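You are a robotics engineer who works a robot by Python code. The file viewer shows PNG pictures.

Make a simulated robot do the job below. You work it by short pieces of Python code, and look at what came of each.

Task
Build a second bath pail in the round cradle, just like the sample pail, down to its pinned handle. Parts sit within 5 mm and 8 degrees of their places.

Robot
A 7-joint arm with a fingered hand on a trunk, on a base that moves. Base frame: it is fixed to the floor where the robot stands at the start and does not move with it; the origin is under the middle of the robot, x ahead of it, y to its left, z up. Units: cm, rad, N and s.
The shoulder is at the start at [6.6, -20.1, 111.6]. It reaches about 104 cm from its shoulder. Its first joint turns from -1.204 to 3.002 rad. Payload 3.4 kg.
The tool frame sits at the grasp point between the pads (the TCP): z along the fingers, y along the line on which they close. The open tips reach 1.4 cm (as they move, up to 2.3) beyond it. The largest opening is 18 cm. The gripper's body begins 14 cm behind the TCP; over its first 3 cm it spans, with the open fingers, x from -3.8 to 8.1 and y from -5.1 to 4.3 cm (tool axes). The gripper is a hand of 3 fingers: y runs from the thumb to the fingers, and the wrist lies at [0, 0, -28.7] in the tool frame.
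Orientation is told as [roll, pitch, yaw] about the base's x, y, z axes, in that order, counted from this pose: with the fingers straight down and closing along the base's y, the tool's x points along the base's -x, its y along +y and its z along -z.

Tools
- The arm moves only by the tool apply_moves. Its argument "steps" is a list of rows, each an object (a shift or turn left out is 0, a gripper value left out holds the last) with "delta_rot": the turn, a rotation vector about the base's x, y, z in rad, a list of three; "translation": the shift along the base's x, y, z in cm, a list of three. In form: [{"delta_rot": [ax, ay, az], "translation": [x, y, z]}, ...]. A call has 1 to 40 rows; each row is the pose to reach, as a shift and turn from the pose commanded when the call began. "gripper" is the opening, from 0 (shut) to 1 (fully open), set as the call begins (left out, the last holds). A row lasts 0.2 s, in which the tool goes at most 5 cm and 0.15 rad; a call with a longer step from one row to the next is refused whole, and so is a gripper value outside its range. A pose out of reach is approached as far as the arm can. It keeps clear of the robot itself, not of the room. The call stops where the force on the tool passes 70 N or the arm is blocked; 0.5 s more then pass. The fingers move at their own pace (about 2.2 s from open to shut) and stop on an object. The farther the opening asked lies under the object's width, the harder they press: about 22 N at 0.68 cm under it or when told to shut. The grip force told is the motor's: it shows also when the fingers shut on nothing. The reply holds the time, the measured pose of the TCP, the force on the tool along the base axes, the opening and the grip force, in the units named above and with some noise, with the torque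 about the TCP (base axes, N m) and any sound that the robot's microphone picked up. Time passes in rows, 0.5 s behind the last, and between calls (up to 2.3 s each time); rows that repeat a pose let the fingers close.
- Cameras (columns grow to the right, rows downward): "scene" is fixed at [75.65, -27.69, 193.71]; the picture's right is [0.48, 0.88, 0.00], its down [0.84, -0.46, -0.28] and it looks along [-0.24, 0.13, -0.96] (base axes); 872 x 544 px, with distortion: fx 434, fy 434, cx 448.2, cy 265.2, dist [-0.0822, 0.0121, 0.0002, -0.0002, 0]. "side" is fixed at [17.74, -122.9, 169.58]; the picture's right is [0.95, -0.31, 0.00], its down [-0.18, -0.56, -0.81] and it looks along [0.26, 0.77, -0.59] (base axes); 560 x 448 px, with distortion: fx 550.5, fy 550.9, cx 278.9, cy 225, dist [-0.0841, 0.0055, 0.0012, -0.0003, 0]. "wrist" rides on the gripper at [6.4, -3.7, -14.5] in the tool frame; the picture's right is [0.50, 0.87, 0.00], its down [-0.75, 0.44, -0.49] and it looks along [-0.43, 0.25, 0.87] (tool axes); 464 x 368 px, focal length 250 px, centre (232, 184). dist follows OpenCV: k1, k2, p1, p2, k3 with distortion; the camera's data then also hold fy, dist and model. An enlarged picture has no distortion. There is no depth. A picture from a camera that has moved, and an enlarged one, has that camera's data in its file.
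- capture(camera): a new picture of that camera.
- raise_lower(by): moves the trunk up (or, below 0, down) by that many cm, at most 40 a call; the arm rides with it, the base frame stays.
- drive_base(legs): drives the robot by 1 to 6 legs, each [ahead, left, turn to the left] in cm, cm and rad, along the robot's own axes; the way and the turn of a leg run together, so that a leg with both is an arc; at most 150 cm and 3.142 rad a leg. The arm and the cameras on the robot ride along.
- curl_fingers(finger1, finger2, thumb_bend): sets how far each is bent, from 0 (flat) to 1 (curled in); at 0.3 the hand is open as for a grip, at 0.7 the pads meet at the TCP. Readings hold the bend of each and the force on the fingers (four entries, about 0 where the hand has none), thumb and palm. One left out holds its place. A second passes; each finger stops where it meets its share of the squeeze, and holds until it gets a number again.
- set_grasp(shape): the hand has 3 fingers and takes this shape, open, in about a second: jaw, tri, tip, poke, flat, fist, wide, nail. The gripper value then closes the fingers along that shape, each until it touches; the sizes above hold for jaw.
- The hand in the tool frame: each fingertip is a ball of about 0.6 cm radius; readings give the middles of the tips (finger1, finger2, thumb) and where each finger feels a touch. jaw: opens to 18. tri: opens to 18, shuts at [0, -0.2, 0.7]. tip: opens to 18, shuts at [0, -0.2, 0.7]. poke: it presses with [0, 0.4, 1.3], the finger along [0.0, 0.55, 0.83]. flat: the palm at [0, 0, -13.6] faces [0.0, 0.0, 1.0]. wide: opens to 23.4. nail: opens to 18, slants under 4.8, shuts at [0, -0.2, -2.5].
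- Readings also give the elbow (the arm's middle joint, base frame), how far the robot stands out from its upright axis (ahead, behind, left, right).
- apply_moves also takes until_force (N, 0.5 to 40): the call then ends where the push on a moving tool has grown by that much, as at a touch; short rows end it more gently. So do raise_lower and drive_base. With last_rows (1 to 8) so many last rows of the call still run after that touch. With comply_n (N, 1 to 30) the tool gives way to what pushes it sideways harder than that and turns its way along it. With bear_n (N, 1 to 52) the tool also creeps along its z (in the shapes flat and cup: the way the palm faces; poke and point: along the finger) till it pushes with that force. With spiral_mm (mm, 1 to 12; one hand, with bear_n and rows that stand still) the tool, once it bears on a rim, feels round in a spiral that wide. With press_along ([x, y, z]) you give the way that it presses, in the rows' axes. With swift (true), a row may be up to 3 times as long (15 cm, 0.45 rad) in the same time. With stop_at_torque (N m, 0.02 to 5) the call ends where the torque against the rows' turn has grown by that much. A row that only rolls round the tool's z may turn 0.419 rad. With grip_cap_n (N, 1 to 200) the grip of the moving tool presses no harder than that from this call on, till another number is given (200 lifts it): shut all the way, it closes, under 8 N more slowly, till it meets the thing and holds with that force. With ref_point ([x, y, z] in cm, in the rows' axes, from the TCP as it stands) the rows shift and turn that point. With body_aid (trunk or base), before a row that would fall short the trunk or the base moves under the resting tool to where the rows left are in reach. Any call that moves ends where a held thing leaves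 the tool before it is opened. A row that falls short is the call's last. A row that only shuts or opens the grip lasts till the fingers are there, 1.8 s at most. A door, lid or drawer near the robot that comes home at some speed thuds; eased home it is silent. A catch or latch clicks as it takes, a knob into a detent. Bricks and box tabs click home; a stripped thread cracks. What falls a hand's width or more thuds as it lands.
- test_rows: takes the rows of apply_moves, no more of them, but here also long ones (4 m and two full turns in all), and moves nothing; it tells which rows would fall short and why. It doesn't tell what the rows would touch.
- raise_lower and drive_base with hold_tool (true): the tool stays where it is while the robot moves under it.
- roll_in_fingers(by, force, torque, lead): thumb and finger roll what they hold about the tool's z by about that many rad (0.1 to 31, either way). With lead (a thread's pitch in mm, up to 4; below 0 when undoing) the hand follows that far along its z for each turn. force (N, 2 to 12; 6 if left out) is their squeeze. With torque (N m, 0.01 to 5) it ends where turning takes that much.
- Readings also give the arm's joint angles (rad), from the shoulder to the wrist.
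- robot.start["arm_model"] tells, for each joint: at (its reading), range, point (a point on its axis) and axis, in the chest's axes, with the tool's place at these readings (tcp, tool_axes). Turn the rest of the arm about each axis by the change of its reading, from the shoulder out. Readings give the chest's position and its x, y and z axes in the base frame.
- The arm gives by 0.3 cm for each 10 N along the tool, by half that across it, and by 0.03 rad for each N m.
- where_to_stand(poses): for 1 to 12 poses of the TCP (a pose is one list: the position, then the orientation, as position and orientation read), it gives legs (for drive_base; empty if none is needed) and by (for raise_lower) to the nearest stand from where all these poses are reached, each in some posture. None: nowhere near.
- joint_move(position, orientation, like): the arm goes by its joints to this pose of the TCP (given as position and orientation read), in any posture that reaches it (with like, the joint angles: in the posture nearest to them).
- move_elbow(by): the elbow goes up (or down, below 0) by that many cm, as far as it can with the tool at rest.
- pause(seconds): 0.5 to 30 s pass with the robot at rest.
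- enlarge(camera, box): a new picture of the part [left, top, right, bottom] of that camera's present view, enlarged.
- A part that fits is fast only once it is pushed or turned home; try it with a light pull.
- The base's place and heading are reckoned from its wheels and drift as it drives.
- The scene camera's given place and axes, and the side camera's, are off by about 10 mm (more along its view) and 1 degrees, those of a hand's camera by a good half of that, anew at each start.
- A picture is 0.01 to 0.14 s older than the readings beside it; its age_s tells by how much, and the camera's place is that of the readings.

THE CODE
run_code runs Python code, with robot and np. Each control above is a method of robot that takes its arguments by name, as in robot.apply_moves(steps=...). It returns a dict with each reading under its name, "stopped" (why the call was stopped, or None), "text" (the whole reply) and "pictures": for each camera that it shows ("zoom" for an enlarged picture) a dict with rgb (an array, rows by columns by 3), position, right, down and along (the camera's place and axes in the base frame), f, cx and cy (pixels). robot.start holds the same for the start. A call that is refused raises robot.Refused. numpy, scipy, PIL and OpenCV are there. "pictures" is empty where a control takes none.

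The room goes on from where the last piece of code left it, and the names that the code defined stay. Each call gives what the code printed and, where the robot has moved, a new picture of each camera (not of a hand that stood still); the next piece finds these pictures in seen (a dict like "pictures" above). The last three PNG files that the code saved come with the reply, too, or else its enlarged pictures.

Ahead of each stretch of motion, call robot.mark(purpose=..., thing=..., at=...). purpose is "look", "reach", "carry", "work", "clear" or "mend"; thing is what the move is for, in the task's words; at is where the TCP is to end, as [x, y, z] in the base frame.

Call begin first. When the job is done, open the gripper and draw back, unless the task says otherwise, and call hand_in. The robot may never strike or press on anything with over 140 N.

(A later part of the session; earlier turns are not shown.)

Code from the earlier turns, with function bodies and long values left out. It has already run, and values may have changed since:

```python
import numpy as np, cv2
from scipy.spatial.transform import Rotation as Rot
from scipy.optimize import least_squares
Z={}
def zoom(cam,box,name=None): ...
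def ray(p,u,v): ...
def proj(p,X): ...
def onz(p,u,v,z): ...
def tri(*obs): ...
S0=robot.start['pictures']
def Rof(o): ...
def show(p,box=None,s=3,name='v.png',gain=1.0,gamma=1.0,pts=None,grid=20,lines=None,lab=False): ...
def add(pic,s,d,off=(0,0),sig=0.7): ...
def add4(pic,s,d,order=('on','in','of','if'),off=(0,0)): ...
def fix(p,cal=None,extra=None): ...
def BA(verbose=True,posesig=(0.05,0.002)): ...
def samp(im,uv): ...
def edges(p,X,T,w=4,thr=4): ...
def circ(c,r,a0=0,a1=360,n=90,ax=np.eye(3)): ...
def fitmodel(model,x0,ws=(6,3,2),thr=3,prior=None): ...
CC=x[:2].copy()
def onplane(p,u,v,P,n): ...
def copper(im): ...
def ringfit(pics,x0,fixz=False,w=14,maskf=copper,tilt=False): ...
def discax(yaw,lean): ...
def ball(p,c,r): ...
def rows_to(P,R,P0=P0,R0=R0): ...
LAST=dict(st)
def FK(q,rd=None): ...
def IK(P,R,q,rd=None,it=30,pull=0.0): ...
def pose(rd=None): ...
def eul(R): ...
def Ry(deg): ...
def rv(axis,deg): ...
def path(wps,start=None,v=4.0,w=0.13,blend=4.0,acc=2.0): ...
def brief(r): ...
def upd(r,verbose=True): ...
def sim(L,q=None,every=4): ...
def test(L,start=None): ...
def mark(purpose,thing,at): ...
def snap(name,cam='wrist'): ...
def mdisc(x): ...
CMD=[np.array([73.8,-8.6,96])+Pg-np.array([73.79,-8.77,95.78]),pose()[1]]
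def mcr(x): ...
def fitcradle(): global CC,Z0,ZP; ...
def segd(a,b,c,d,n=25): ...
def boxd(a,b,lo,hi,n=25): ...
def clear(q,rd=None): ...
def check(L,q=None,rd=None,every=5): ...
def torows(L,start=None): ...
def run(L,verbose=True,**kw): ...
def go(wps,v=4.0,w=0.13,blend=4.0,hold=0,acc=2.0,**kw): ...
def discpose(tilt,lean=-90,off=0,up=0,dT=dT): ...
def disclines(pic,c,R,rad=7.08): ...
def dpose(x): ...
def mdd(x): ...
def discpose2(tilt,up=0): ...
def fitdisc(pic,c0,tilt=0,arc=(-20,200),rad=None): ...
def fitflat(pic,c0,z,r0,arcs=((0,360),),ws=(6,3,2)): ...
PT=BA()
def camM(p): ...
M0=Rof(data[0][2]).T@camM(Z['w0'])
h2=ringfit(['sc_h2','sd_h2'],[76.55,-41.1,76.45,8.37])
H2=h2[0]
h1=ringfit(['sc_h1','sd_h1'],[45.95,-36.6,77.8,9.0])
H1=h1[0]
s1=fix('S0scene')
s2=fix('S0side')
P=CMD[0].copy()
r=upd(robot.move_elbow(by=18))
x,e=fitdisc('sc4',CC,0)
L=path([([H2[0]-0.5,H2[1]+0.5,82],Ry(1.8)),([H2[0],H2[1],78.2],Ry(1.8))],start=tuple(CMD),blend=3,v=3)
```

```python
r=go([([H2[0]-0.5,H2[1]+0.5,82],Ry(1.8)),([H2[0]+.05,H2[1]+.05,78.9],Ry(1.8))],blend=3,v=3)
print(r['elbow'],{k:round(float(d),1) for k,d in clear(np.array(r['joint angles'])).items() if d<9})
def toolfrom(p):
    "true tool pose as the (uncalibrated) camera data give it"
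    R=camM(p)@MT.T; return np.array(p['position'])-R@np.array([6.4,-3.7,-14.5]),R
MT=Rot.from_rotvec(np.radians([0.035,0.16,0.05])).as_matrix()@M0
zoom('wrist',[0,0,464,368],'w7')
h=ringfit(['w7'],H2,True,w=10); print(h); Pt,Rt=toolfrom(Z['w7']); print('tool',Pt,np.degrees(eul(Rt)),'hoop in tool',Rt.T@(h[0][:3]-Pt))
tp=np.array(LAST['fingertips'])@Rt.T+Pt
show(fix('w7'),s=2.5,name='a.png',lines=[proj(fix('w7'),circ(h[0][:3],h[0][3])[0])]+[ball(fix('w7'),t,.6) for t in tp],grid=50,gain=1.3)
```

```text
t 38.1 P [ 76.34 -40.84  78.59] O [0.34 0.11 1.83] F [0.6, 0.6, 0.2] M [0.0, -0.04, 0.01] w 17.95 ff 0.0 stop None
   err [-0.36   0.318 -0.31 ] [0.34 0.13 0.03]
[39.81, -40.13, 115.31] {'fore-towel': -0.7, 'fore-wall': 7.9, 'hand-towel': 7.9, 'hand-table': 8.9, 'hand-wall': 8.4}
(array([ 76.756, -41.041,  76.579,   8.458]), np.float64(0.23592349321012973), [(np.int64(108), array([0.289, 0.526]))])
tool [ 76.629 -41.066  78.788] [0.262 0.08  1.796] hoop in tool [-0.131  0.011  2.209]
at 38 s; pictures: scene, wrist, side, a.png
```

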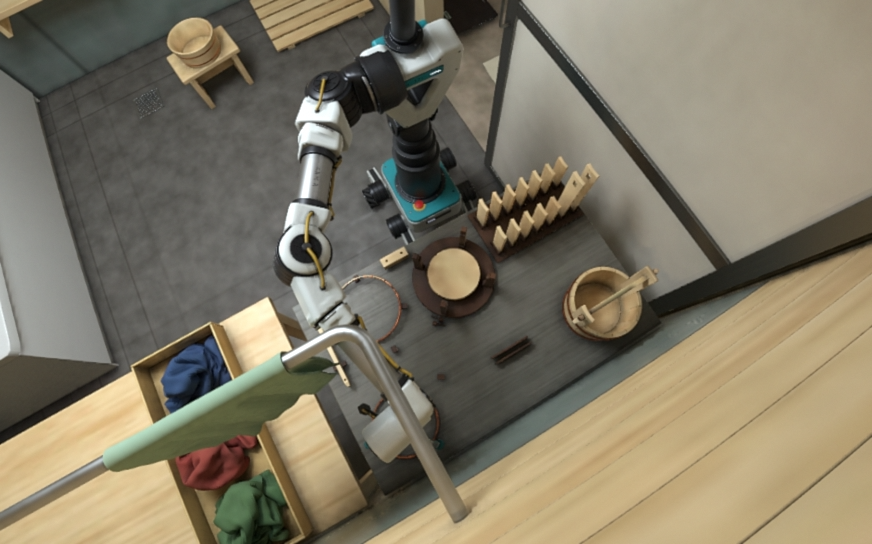

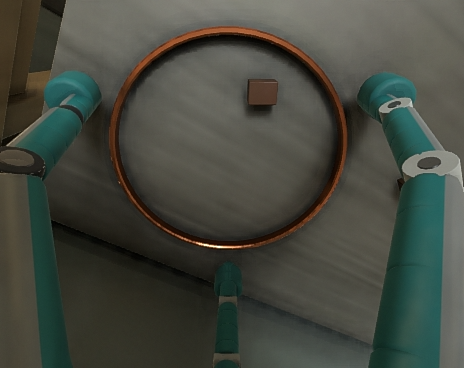

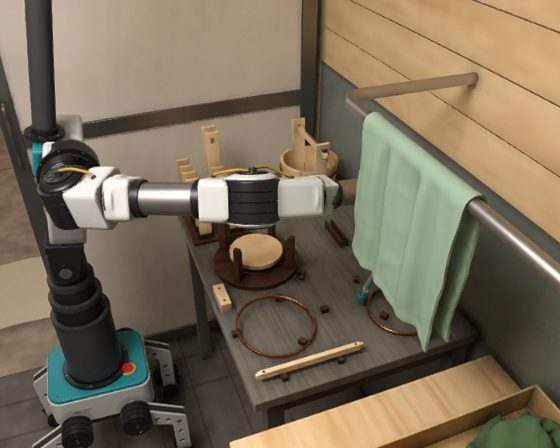

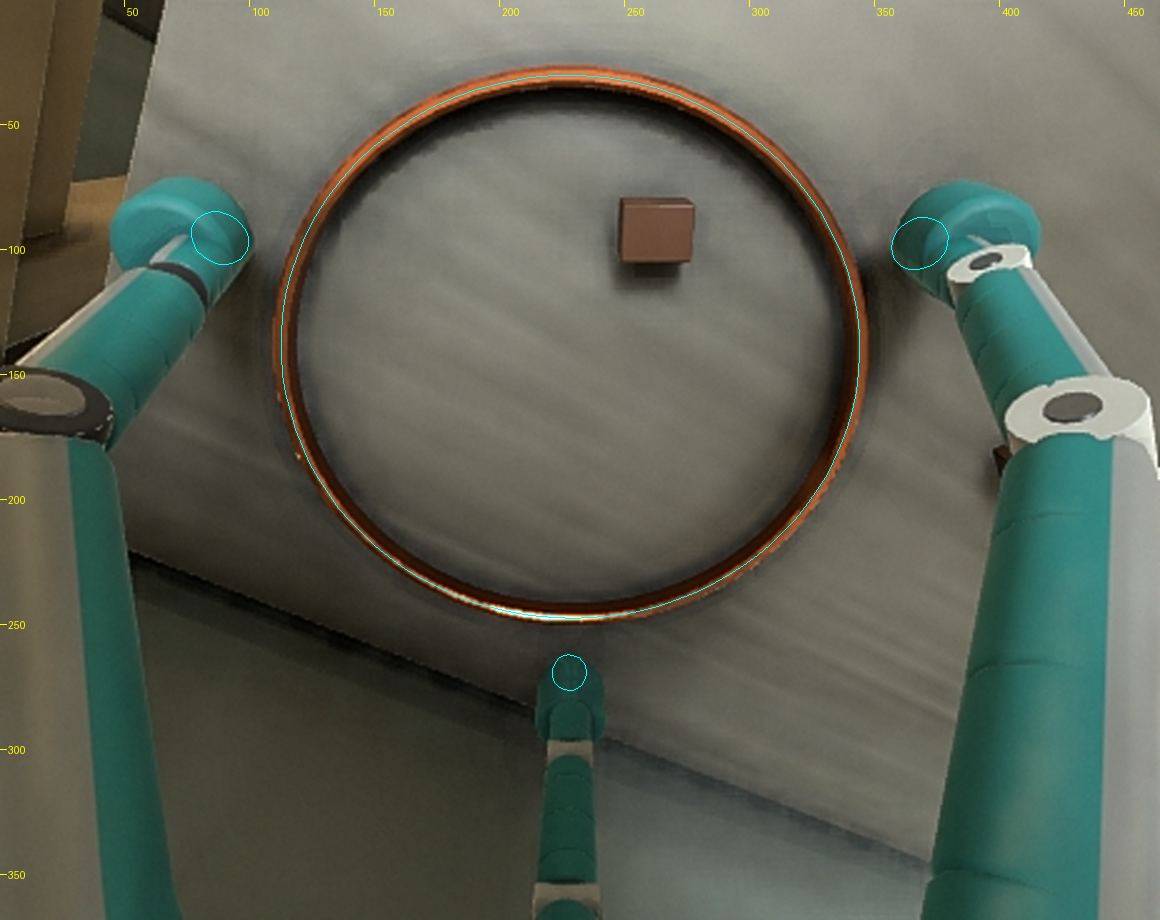

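```python
P=CMD[0].copy(); R=CMD[1]
L=[(P+[0.05,0,-d],R) for d in (0.4,0.7,0.9,1.05,1.2,1.35,1.5,1.65,1.8)]
r=run(L,until_force=3); print(r['text'])
```

```text
t 40.6 P [ 76.72 -41.07  77.35] O [0.11 0.   1.83] F [0.2, -0.5, 2.4] M [0.0, -0.02, 0.01] w 17.96 ff 0.1 stop stopped in row 9: the force on the tool changed by as much as was asked; the commanded pose now lies on the row's line, as far along as the tool got
clock: 40.6
position: [76.72, -41.07, 77.35]
orientation: [0.002, 0.0, 0.032]
wrist_force: [0.2, -0.5, 2.4]
moment: [0.0, -0.02, 0.01]
grip_width: 17.96
finger_force: 0.1
shape: jaw
bend: [0.3, 0.3, 0.3]
finger forces: [0.3, 0.6, 0.0, 0.1, 0.7, 0.0]
fingertips: [[8.43, 4.78, 0.72], [-8.46, 4.78, 0.72], [0.01, -9.57, 0.73]]
touch: [[8.42, 4.78, 1.36], [-8.38, 4.82, 1.29], [0.02, -9.58, 1.39]]
joint angles: [1.899, 0.597, -2.094, 0.92, 1.944, -1.312, -1.365]
elbow: [40.36, -39.42, 114.44]
joints allow a turn about the tool's z of: [4.538, -1.571]
trunk travel left (down, up): [-21.6, 32.6]
robot x, y, heading: [-0.07, -0.16, 0.006]
stands out: [85.8, 25.6, 23.9, 51.4]
chest position: [5.55, -0.4, 110.86]
chest axes: [[0.985, 0.0008, -0.1724], [0.0, 1.0, 0.0044], [0.1724, -0.0044, 0.985]]
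stopped in row 9: the force on the tool changed by as much as was asked; the commanded pose now lies on the row's line, as far along as the tool got
at 41 s; pictures: scene, wrist, side
```

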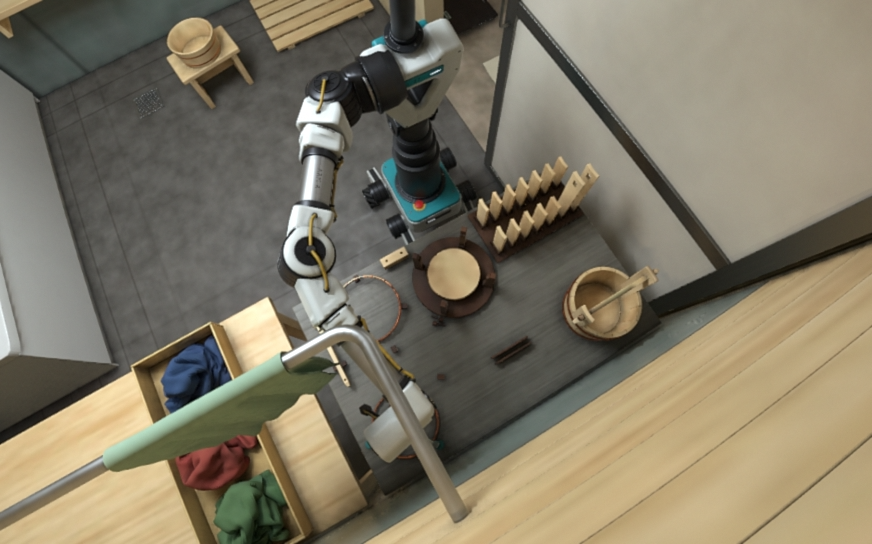

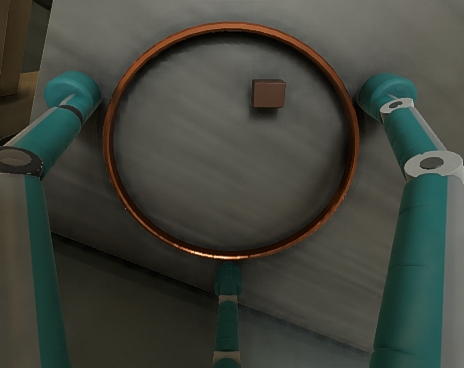

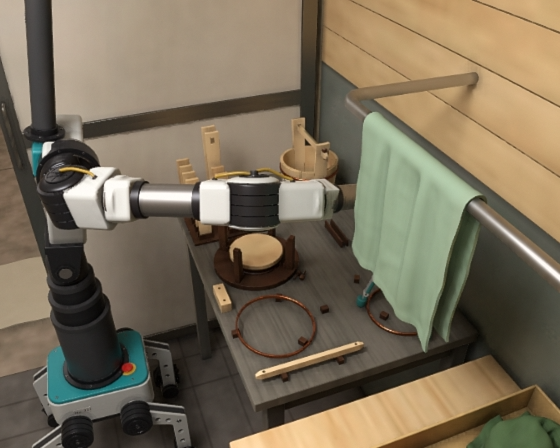

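```python
CMD[:]=[np.array([P[0]+.05,P[1],77.33]),R]
def run(L,verbose=True,**kw):
    assert len(L)<=40,len(L)
    c0=(CMD[0].copy(),CMD[1].copy())
    r=upd(robot.apply_moves(steps=torows(L),**kw),verbose)
    if any(k in kw for k in('bear_n','comply_n')): CMD[:]=[pose()[0]+BIAS,pose()[1]]
    elif r['stopped']:
        Q=[c0]+list(L); pm=pose()[0]+BIAS; best=None
        for (a,Ra),(b,Rb) in zip(Q[:-1],Q[1:]):
            u=np.array(b)-a; t=np.clip((pm-a)@u/max(u@u,1e-9),0,1); d=np.linalg.norm(a+t*u-pm)
            if best is None or d<best[0]: best=(d,a+t*u,Rot.from_rotvec(t*Rot.from_matrix(Rb@Ra.T).as_rotvec()).as_matrix()@Ra)
        CMD[:]=best[1:]
    else:
        CMD[:]=[np.array(L[-1][0],float),L[-1][1]]
    if verbose: print('   err',pose()[0]+BIAS-CMD[0],np.degrees(Rot.from_matrix(pose()[1]@CMD[1].T).as_rotvec()).round(2))
    return r
BIAS=np.array([0.15,-0.18,0.0])
def fing(r=None):
    r=r or LAST; print('   tips',r['fingertips'],'ff',r['finger forces'],'touch',r.get('touch'),'bend',r['bend'],'meanF',r.get('mean force'))
r=run([(CMD[0]+[0,0,0.03],R)]*4,gripper=15.5/18,grip_cap_n=10); fing()
mark('carry','lower (small) hoop',[*CC,80.3])
if r['finger_force']>5:
    r=go([(CMD[0]+[0,0,3],R)],v=1.5,hold=2); fing()
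zoom('wrist',[0,0,464,368],'w8'); Pt,Rt=toolfrom(Z['w8'])
h=ringfit(['w8'],[*(Pt+Rt@[0,0,1.0]),8.35],True,w=10); print(h,'in tool',Rt.T@(h[0][:3]-Pt))
```

```text
t 41.7 P [ 76.5  -41.01  77.44] O [0.23 0.   1.83] F [0.4, 0.2, 1.2] M [-0.02, -0.05, 0.04] w 16.74 ff 9.5 stop None
   err [-0.1   -0.032  0.08 ] [0.23 0.01 0.03]
   tips [[7.7, 4.56, 0.79], [-7.73, 4.51, 0.82], [0.09, -8.84, 0.79]] ff [9.2, 9.1, 0.0, 0.1, 9.7, 0.0] touch [[7.39, 4.27, 0.63], [-7.4, 4.29, 0.75], [0.04, -8.42, 0.53]] bend [0.33, 0.33, 0.33] meanF [0.12, -0.31, 0.98]
t 43.8 P [ 76.29 -41.14  80.48] O [0.23 0.   1.83] F [0.0, -0.7, -1.1] M [0.01, 0.03, 0.04] w 16.7 ff 9.9 stop None
   err [-0.31  -0.162  0.12 ] [0.23 0.01 0.03]
   tips [[7.7, 4.56, 0.79], [-7.73, 4.51, 0.82], [0.09, -8.84, 0.79]] ff [9.3, 8.9, 0.1, 0.1, 9.2, 0.1] touch [[7.35, 4.25, 0.62], [-7.41, 4.3, 0.58], [-0.01, -8.36, 0.44]] bend [0.33, 0.33, 0.33] meanF [0.2, -0.39, -0.57]
(array([ 76.511, -41.151,  79.565,   8.406]), np.float64(0.2516740466898717), [(np.int64(117), array([0.477, 0.6  ]))]) in tool [0.05  0.11  1.001]
at 44 s; pictures: scene, wrist, side, 115_zoom.png
```

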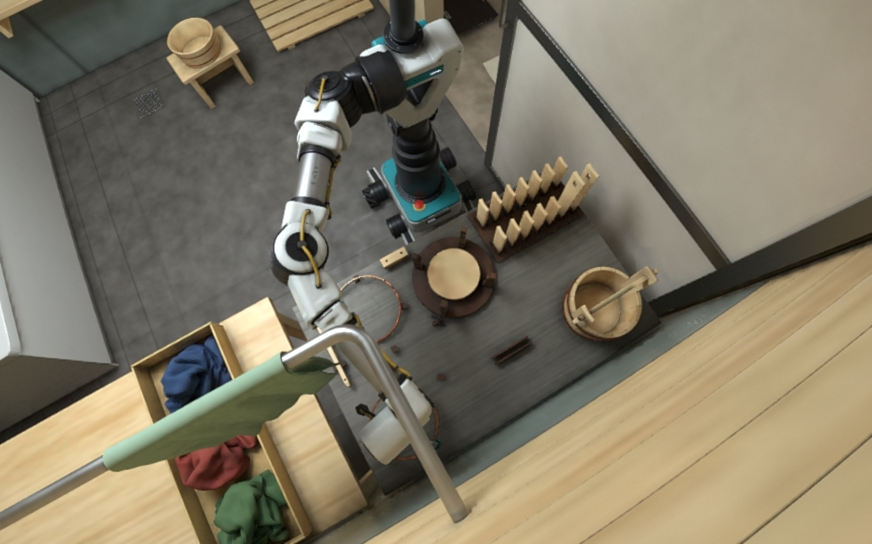

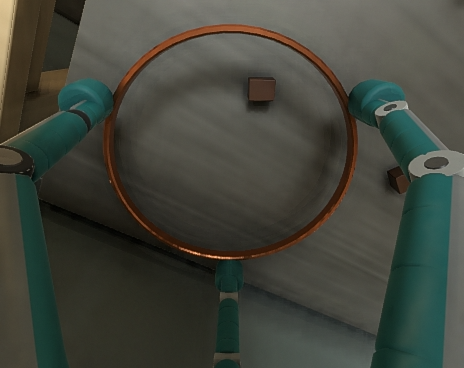

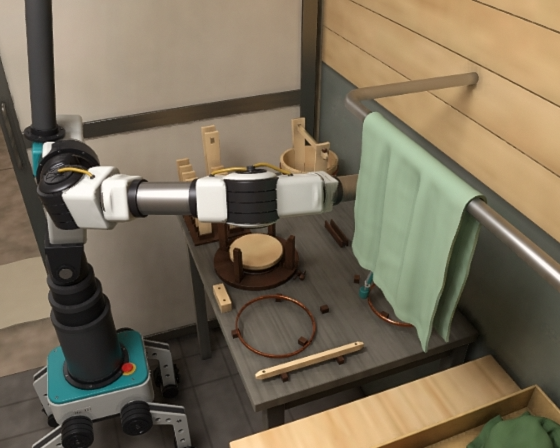

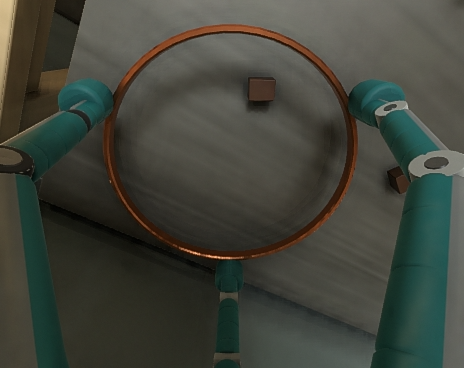

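```python
hT=Rt.T@(h[0][:3]-Pt); R=Ry(1.8)
tgt=np.r_[CC,0]-R@np.r_[hT[:2],0]
wp=[([74.5,-32,87],R),([68,-26,91],R),([tgt[0],tgt[1],91],R),([tgt[0],tgt[1],89.5],R)]
L=path(wp,start=tuple(CMD),blend=5,v=3.5); check(L,every=0)
r=run(L); fing()
def camfit(pic,parts,ws=(4,2,1.5),sig=(.15,.15,.15,.004,.004,.004),draw=None):
    """shift of the camera (own axes) that lays the known circles/edges on the picture"""
    x=np.zeros(6)
    for w in ws:
        p=fix(pic,None,x); E=[edges(p,X,T,w,3) for X,T in parts]
        def res(x):
            p=fix(pic,None,x)
            return np.concatenate([((proj(p,X)-e)*nn).sum(1)[ok]/3 for (X,T),(e,nn,ok) in zip(parts,E)]+[x/np.array(sig)*0.1])
        S=least_squares(res,x,loss='cauchy',f_scale=0.15); x=S.x
    return x,np.median(np.abs(S.fun))*3
def truetool(pic,x):
    "tool pose with the picture's own correction"
    p=Z[pic]; M=camM(p); q=dict(p); q['position']=p['position']+M@x[:3]; q['right'],q['down'],q['along']=(M@Rot.from_rotvec(x[3:]).as_matrix()).T
    return toolfrom(q)
DC=np.array([48.70,-12.155])
zoom('wrist',[0,0,464,368],'w9')
parts=[circ([*DC,ZP+1.1],7.05,n=120)]+[circ([*CC,Z0-0.1],11.37,a,b,n=20) for a,b in((-125,-60),(-170,-145),(150,190),(55,125),(-25,35))]
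x,e=camfit('w9',parts); print(x,e)
Pt,Rt=truetool('w9',x); print('tool',Pt,np.degrees(eul(Rt)),'cmd',CMD[0])
P2,R2=toolfrom(Z['w9']); h=ringfit(['w9'],[*(P2+R2@[0,0,1.0]),8.35],True,w=10); hT=R2.T@(h[0][:3]-P2); print(h,hT,'hoop centre',Pt+Rt@hT-np.r_[CC,0])
p=fix('w9',None,x); show(p,s=2.5,name='a.png',lines=[proj(p,X) for X,T in parts],pts=proj(p,np.array(list(PT.values()))),grid=50,gain=1.4)
```

```text
{'fore-rail': 3.4, 'fore-towel': -0.1, 'hand-rail': 6.8}
t 48.0 P [ 48.58 -12.01  89.62] O [0.29 0.17 1.83] F [-0.4, -0.8, -0.5] M [-0.01, 0.01, 0.0] w 16.71 ff 9.8 stop None
   err [0.018 0.077 0.12 ] [0.28 0.18 0.03]
   tips [[7.7, 4.57, 0.79], [-7.74, 4.6, 0.8], [0.02, -8.64, 0.74]] ff [9.1, 8.9, 0.1, 0.1, 8.4, 0.0] touch [[7.27, 4.43, 0.6], [-7.44, 4.4, 0.59], [-0.04, -8.35, 0.44]] bend [0.33, 0.33, 0.34] meanF None
[-0.045  0.002  0.011  0.003  0.001  0.001] 0.04527932329915617
tool [ 48.763 -12.246  89.653] [0.253 0.396 1.871] cmd [ 48.712 -12.267  89.5  ]
(array([ 48.76 , -12.039,  88.684,   8.375]), np.float64(0.2534986132710614), [(np.int64(120), array([0.615, 0.76 ]))]) [0.007 0.16  1.001] hoop centre [ 0.085  0.076 88.653]
at 48 s; pictures: scene, wrist, side, a.png
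```

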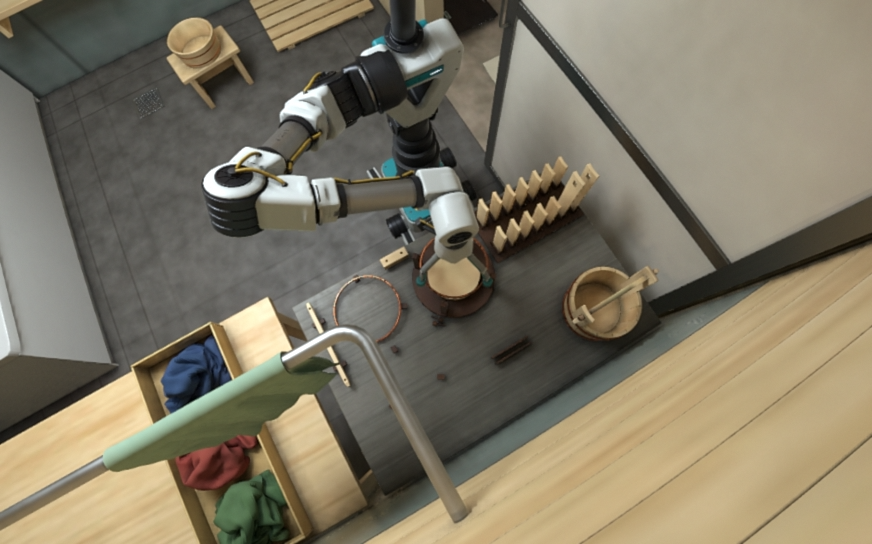

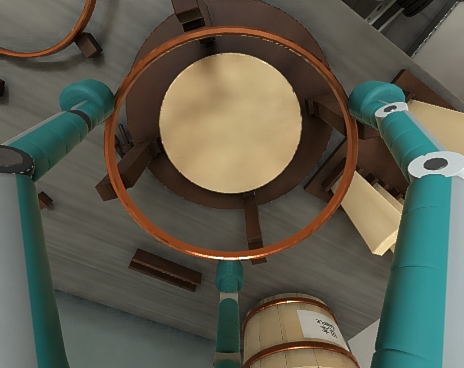

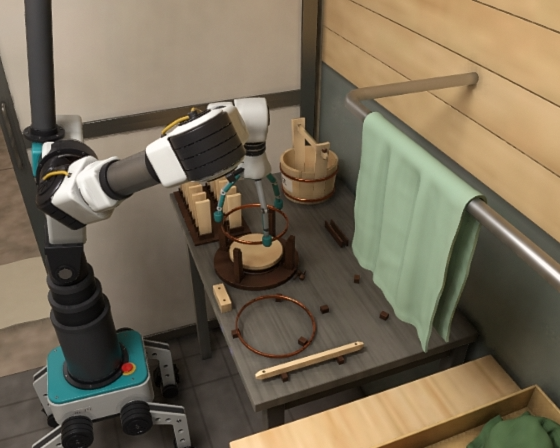

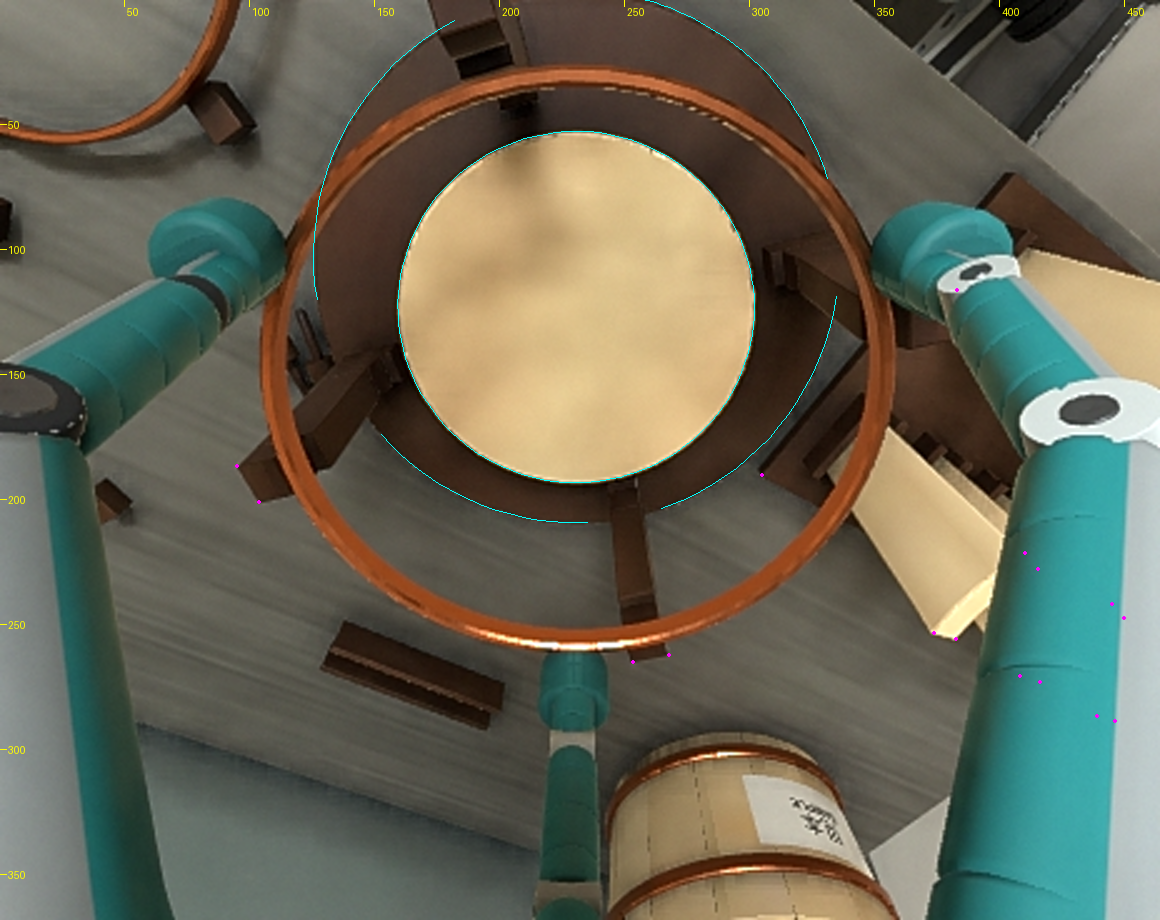

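```python
P=CMD[0]+[-0.07,-0.07,0]; R=CMD[1]
zs=[88.5,87.3,86.5,85.5,84,82.5,81.5,81,80.6,80.35,80.2,80.05,79.9,79.75]
r=run([(np.r_[P[:2],z],R) for z in zs],until_force=2.5); fing()
zoom('wrist',[0,0,464,368],'w10')
parts=[circ([*DC,ZP+1.1],7.05,n=120)]+[circ([*CC,Z0-0.1],11.37,a,b,n=20) for a,b in((-115,-95),(-170,-155),(165,190),(55,125),(-35,20))]
x,e=camfit('w10',parts); print(x,e)
Pt,Rt=truetool('w10',x); print('tool',Pt,np.degrees(eul(Rt)),'cmd',CMD[0])
P2,R2=toolfrom(Z['w10']); h=ringfit(['w10'],[*(P2+R2@[0,0,1.0]),8.35],True,w=10); hT=R2.T@(h[0][:3]-P2); print(h,hT,'hoop centre',Pt+Rt@hT-np.r_[CC,Z0])
zoom('side',[208,215,301,289],'tmp'); show(fix('tmp'),s=2,name='b.png',gain=1.6,grid=50)
show(fix('w10'),s=2.5,name='a.png',gain=1.6,grid=50)
```

```text
t 53.2 P [ 48.48 -12.2   80.15] O [0.17 0.11 1.83] F [-0.1, 0.2, 1.4] M [-0.03, -0.04, 0.02] w 16.67 ff 10.3 stop stopped in row 14: the force on the tool changed by as much as was asked; the commanded pose now lies on the row's line, as far along as the tool got
   err [-0.012 -0.043  0.   ] [0.17 0.12 0.03]
   tips [[7.7, 4.57, 0.79], [-7.74, 4.6, 0.8], [0.02, -8.64, 0.74]] ff [9.7, 9.3, 0.0, 0.0, 7.8, 0.1] touch [[7.44, 4.47, 0.6], [-7.39, 4.38, 0.59], [0.03, -8.27, 0.47]] bend [0.33, 0.33, 0.34] meanF None
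[0.011 0.021 0.127 0.004 0.002 0.001] 0.028178260264794697
tool [ 48.757 -12.321  80.121] [0.226 0.303 1.917] cmd [ 48.642 -12.337  80.15 ]
(array([ 48.923, -12.067,  79.247,   8.595]), np.float64(0.2823126766530827), [(np.int64(104), array([0.32 , 0.594]))]) [-0.18   0.295  1.001] hoop centre [0.263 0.143 1.737]
at 53 s; pictures: scene, wrist, side, b.png, a.png
```

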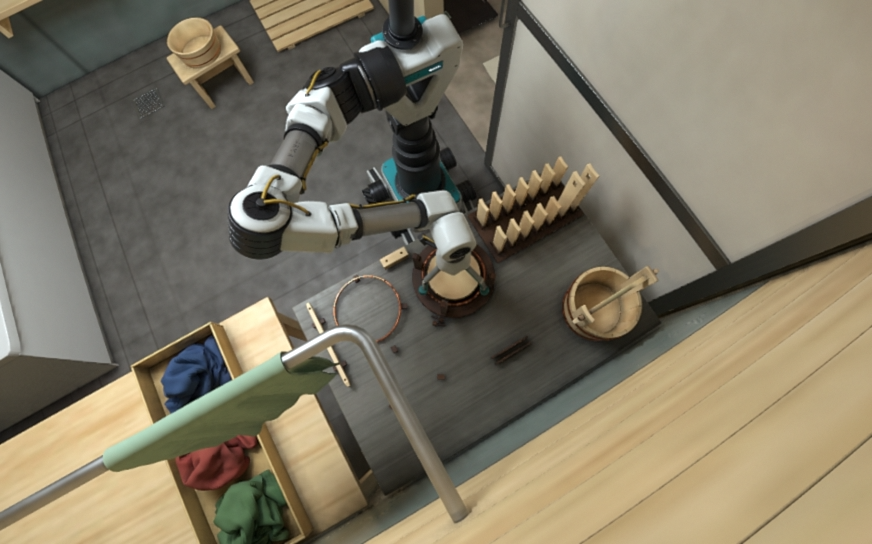

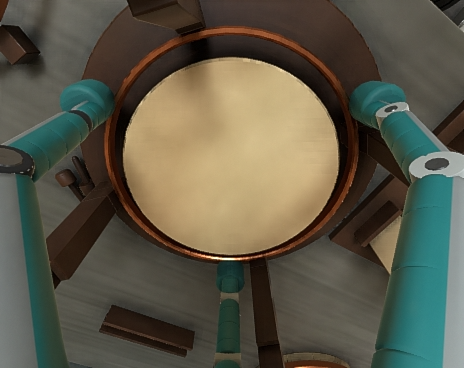

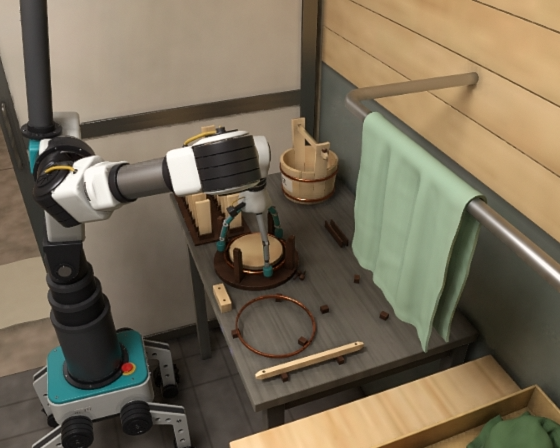

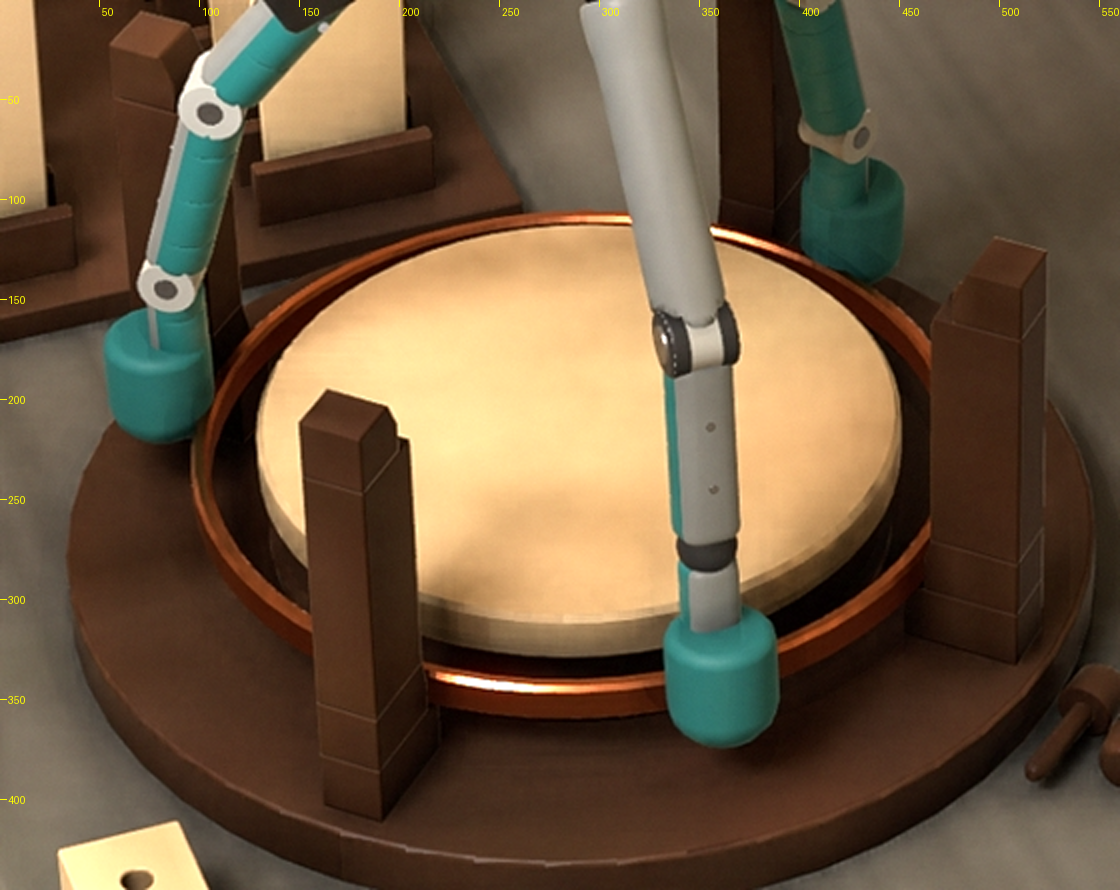

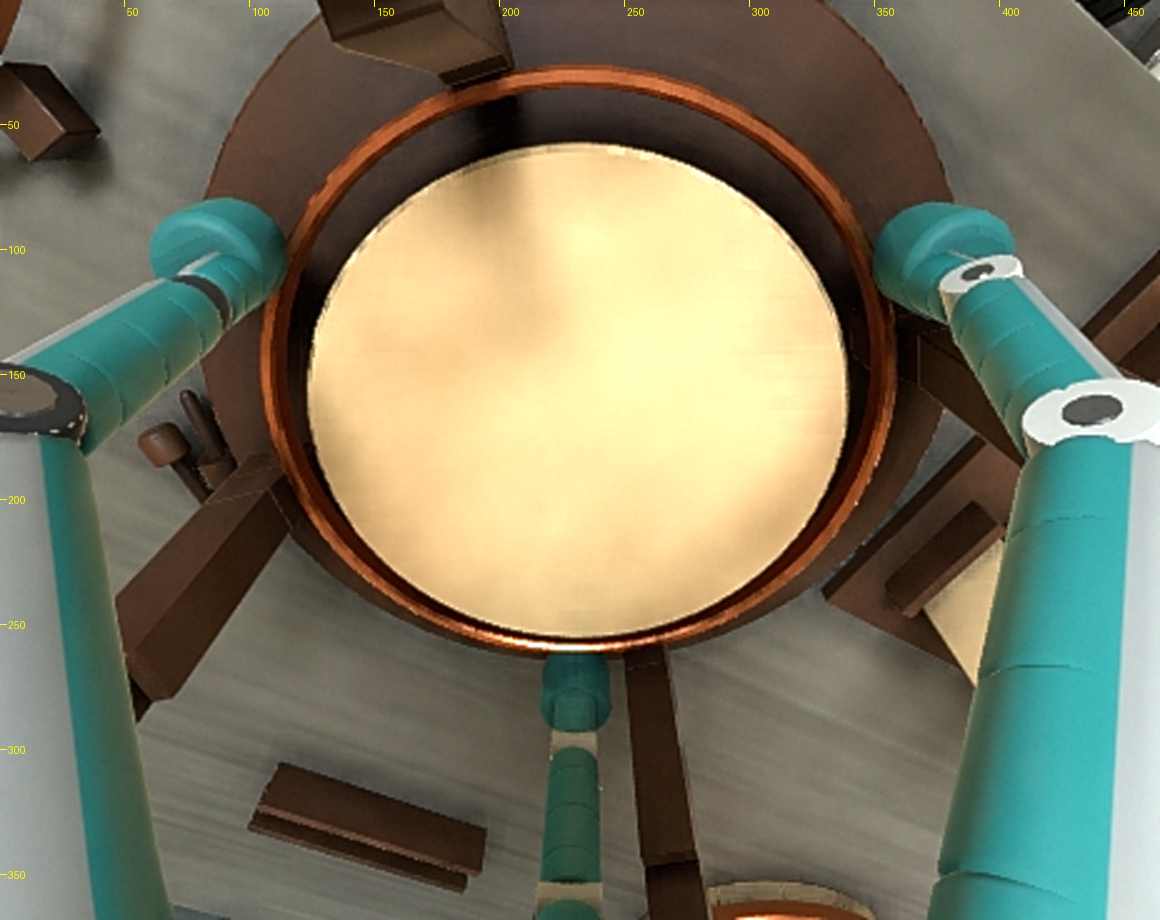

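```python
mark('clear','lower (small) hoop',[*CC,91])
R=Ry(1.8)
r=run([tuple(CMD)]*2,gripper=1.0,grip_cap_n=200)
r=go([(CMD[0]+[0,0,9.5],R),([47.5,-22,91.5],R)],blend=3)
mark('reach','upper (large) hoop',[H1[0],H1[1],78.6])
r=upd(robot.set_grasp(shape='wide')); fing()
r=go([([H1[0],H1[1]+2,89],R),([H1[0],H1[1],80.3],R)],blend=6,gripper=20.2/23.4); fing(); print(r['elbow'])
zoom('wrist',[0,0,464,368],'w11')
h=ringfit(['w11'],H1,True,w=10); print(h); Pt,Rt=toolfrom(Z['w11']); print('tool',Pt,np.degrees(eul(Rt)),'hoop in tool',Rt.T@(h[0][:3]-Pt))
zoom('scene',[380,225,525,315],'sc4'); x,e=fitdisc('sc4',CC,0); print(x,e,x[:2]-CC)
```

```text
t 54.5 P [ 48.6  -12.06  80.19] O [0.29 0.17 1.83] F [0.1, -0.2, -0.3] M [0.01, 0.02, 0.03] w 17.97 ff 0.2 stop None
   err [0.108 0.097 0.04 ] [0.28 0.18 0.03]
t 56.5 P [ 47.37 -21.71  91.5 ] O [0.46 0.17 1.89] F [-0.4, -0.1, 0.1] M [-0.01, -0.01, -0.02] w 17.97 ff 0.1 stop None
   err [0.02 0.11 0.  ] [0.45 0.19 0.09]
t 57.4 P [ 47.38 -21.72  91.51] O [0.34 0.17 1.89] F [-0.4, -0.4, -0.5] M [0.0, -0.01, 0.02] w 23.4 ff 0.0 stop None
   tips [[10.71, 6.2, -0.97], [-10.71, 6.22, -0.96], [-0.04, -12.52, -0.87]] ff [0.0, 0.0, 0.0, 0.0, 0.0, 0.0] touch None bend [0.11, 0.11, 0.31] meanF None
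t 59.5 P [ 45.87 -36.51  80.12] O [0.34 0.29 1.89] F [0.2, -0.5, 0.2] M [0.01, 0.01, 0.04] w 20.11 ff 0.0 stop None
   err [ 0.074 -0.096 -0.18 ] [0.33 0.3  0.09]
   tips [[9.19, 5.42, 0.15], [-9.3, 5.43, 0.1], [0.08, -10.73, 0.09]] ff [0.0, 0.1, 0.0, 0.0, 0.0, 0.0] touch None bend [0.23, 0.23, 0.32] meanF None
[16.21, -57.43, 114.16]
(array([ 45.404, -36.581,  77.867,   8.8  ]), np.float64(0.5606713000643813), [(np.int64(105), array([0.357, 0.567]))])
tool [ 45.764 -36.691  80.214] [0.366 0.269 1.887] hoop in tool [0.344 0.106 2.349]
[ 48.702 -12.158   7.059] 0.025282140272143573 [0.043 0.   ]
at 60 s; pictures: scene, wrist, side, b.png
```

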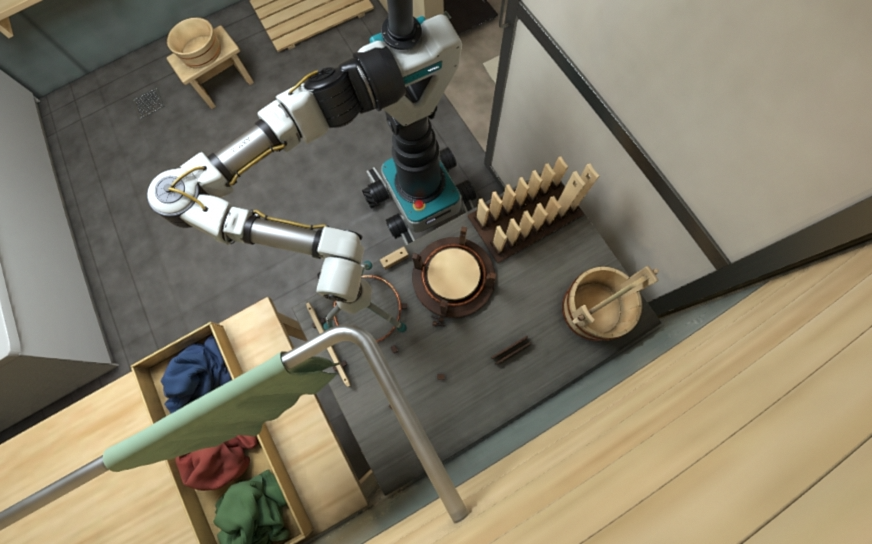

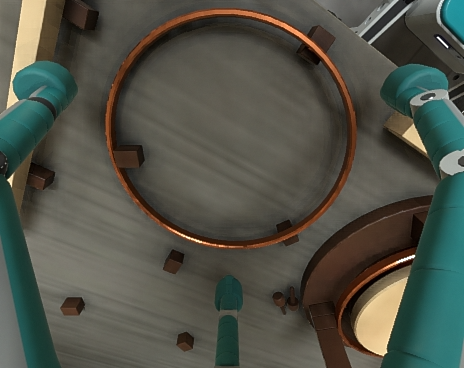

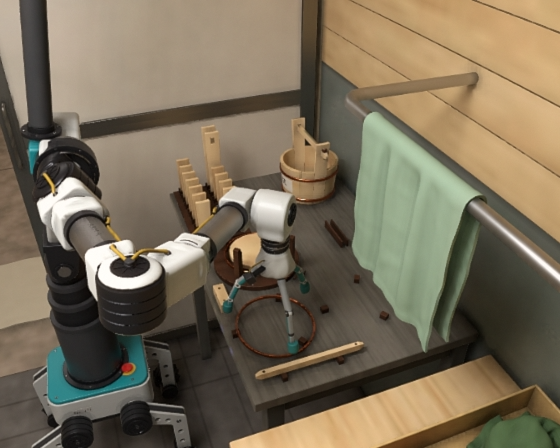

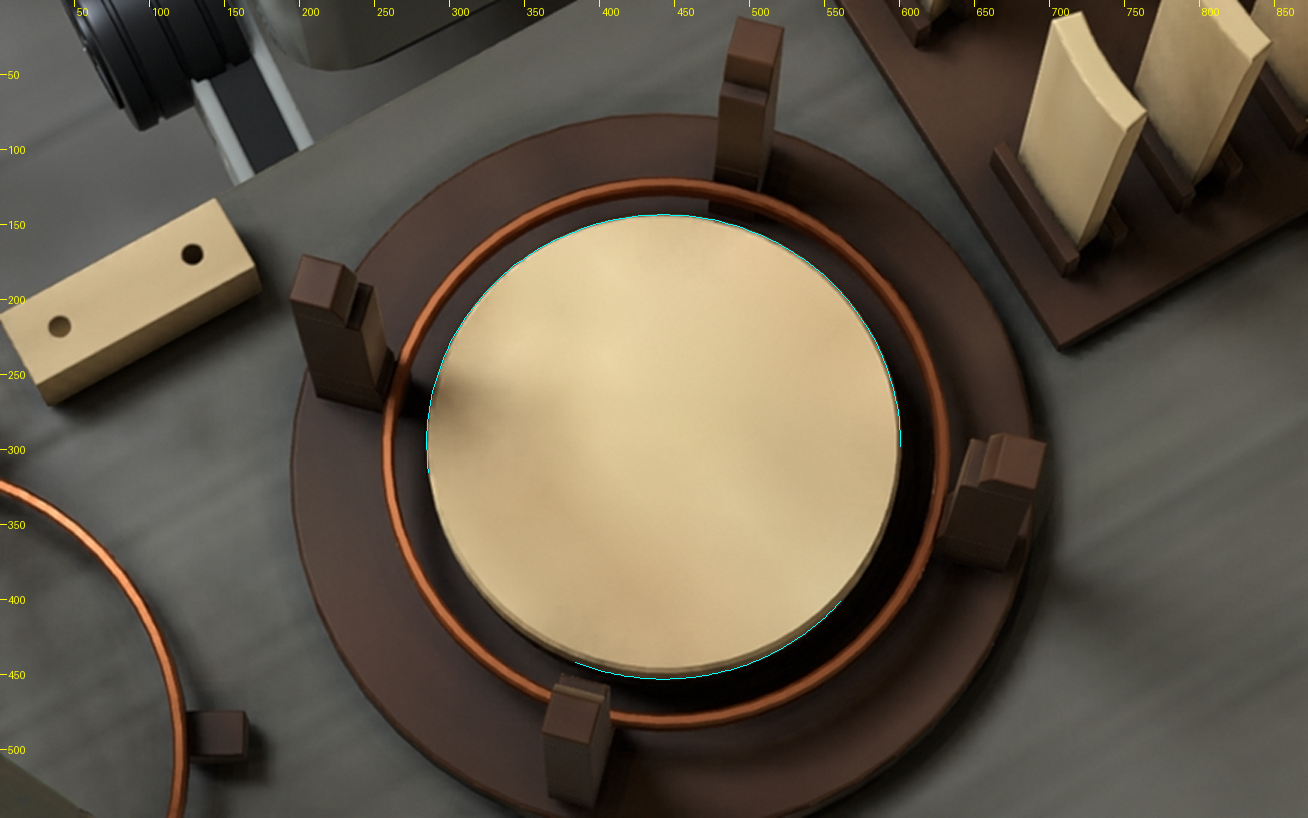

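```python
zoom('scene',[300,265,445,355],'sc_h1b'); zoom('side',[228,285,321,359],'sd_h1c')
h=ringfit(['w11','sd_h1c','sc_h1b'],[45.7,-36.7,77.5,8.97,0,0],w=14,tilt=True); print(h)
hh=h[0]; ax=Rot.from_rotvec([hh[4],hh[5],0]).as_matrix().T
X=circ(hh[:3],hh[3],ax=ax)[0]
show(fix('sd_h1c'),s=2,name='a.png',lines=[proj(fix('sd_h1c'),X)],gain=1.3,grid=50)
show(fix('w11'),s=2.5,name='b.png',lines=[proj(fix('w11'),X)],gain=1.3,grid=50)
show(fix('sc_h1b'),s=1.5,name='c.png',lines=[proj(fix('sc_h1b'),X)],gain=1.3,grid=50)
```

```text
(array([ 45.763, -37.11 ,  77.47 ,   9.001,   0.084,   0.051]), np.float64(0.5056216290406507), [(np.int64(118), array([0.383, 0.594])), (np.int64(111), array([0.421, 0.734])), (np.int64(60), array([0.379, 0.416]))])
at 60 s; pictures: a.png, b.png, c.png
```

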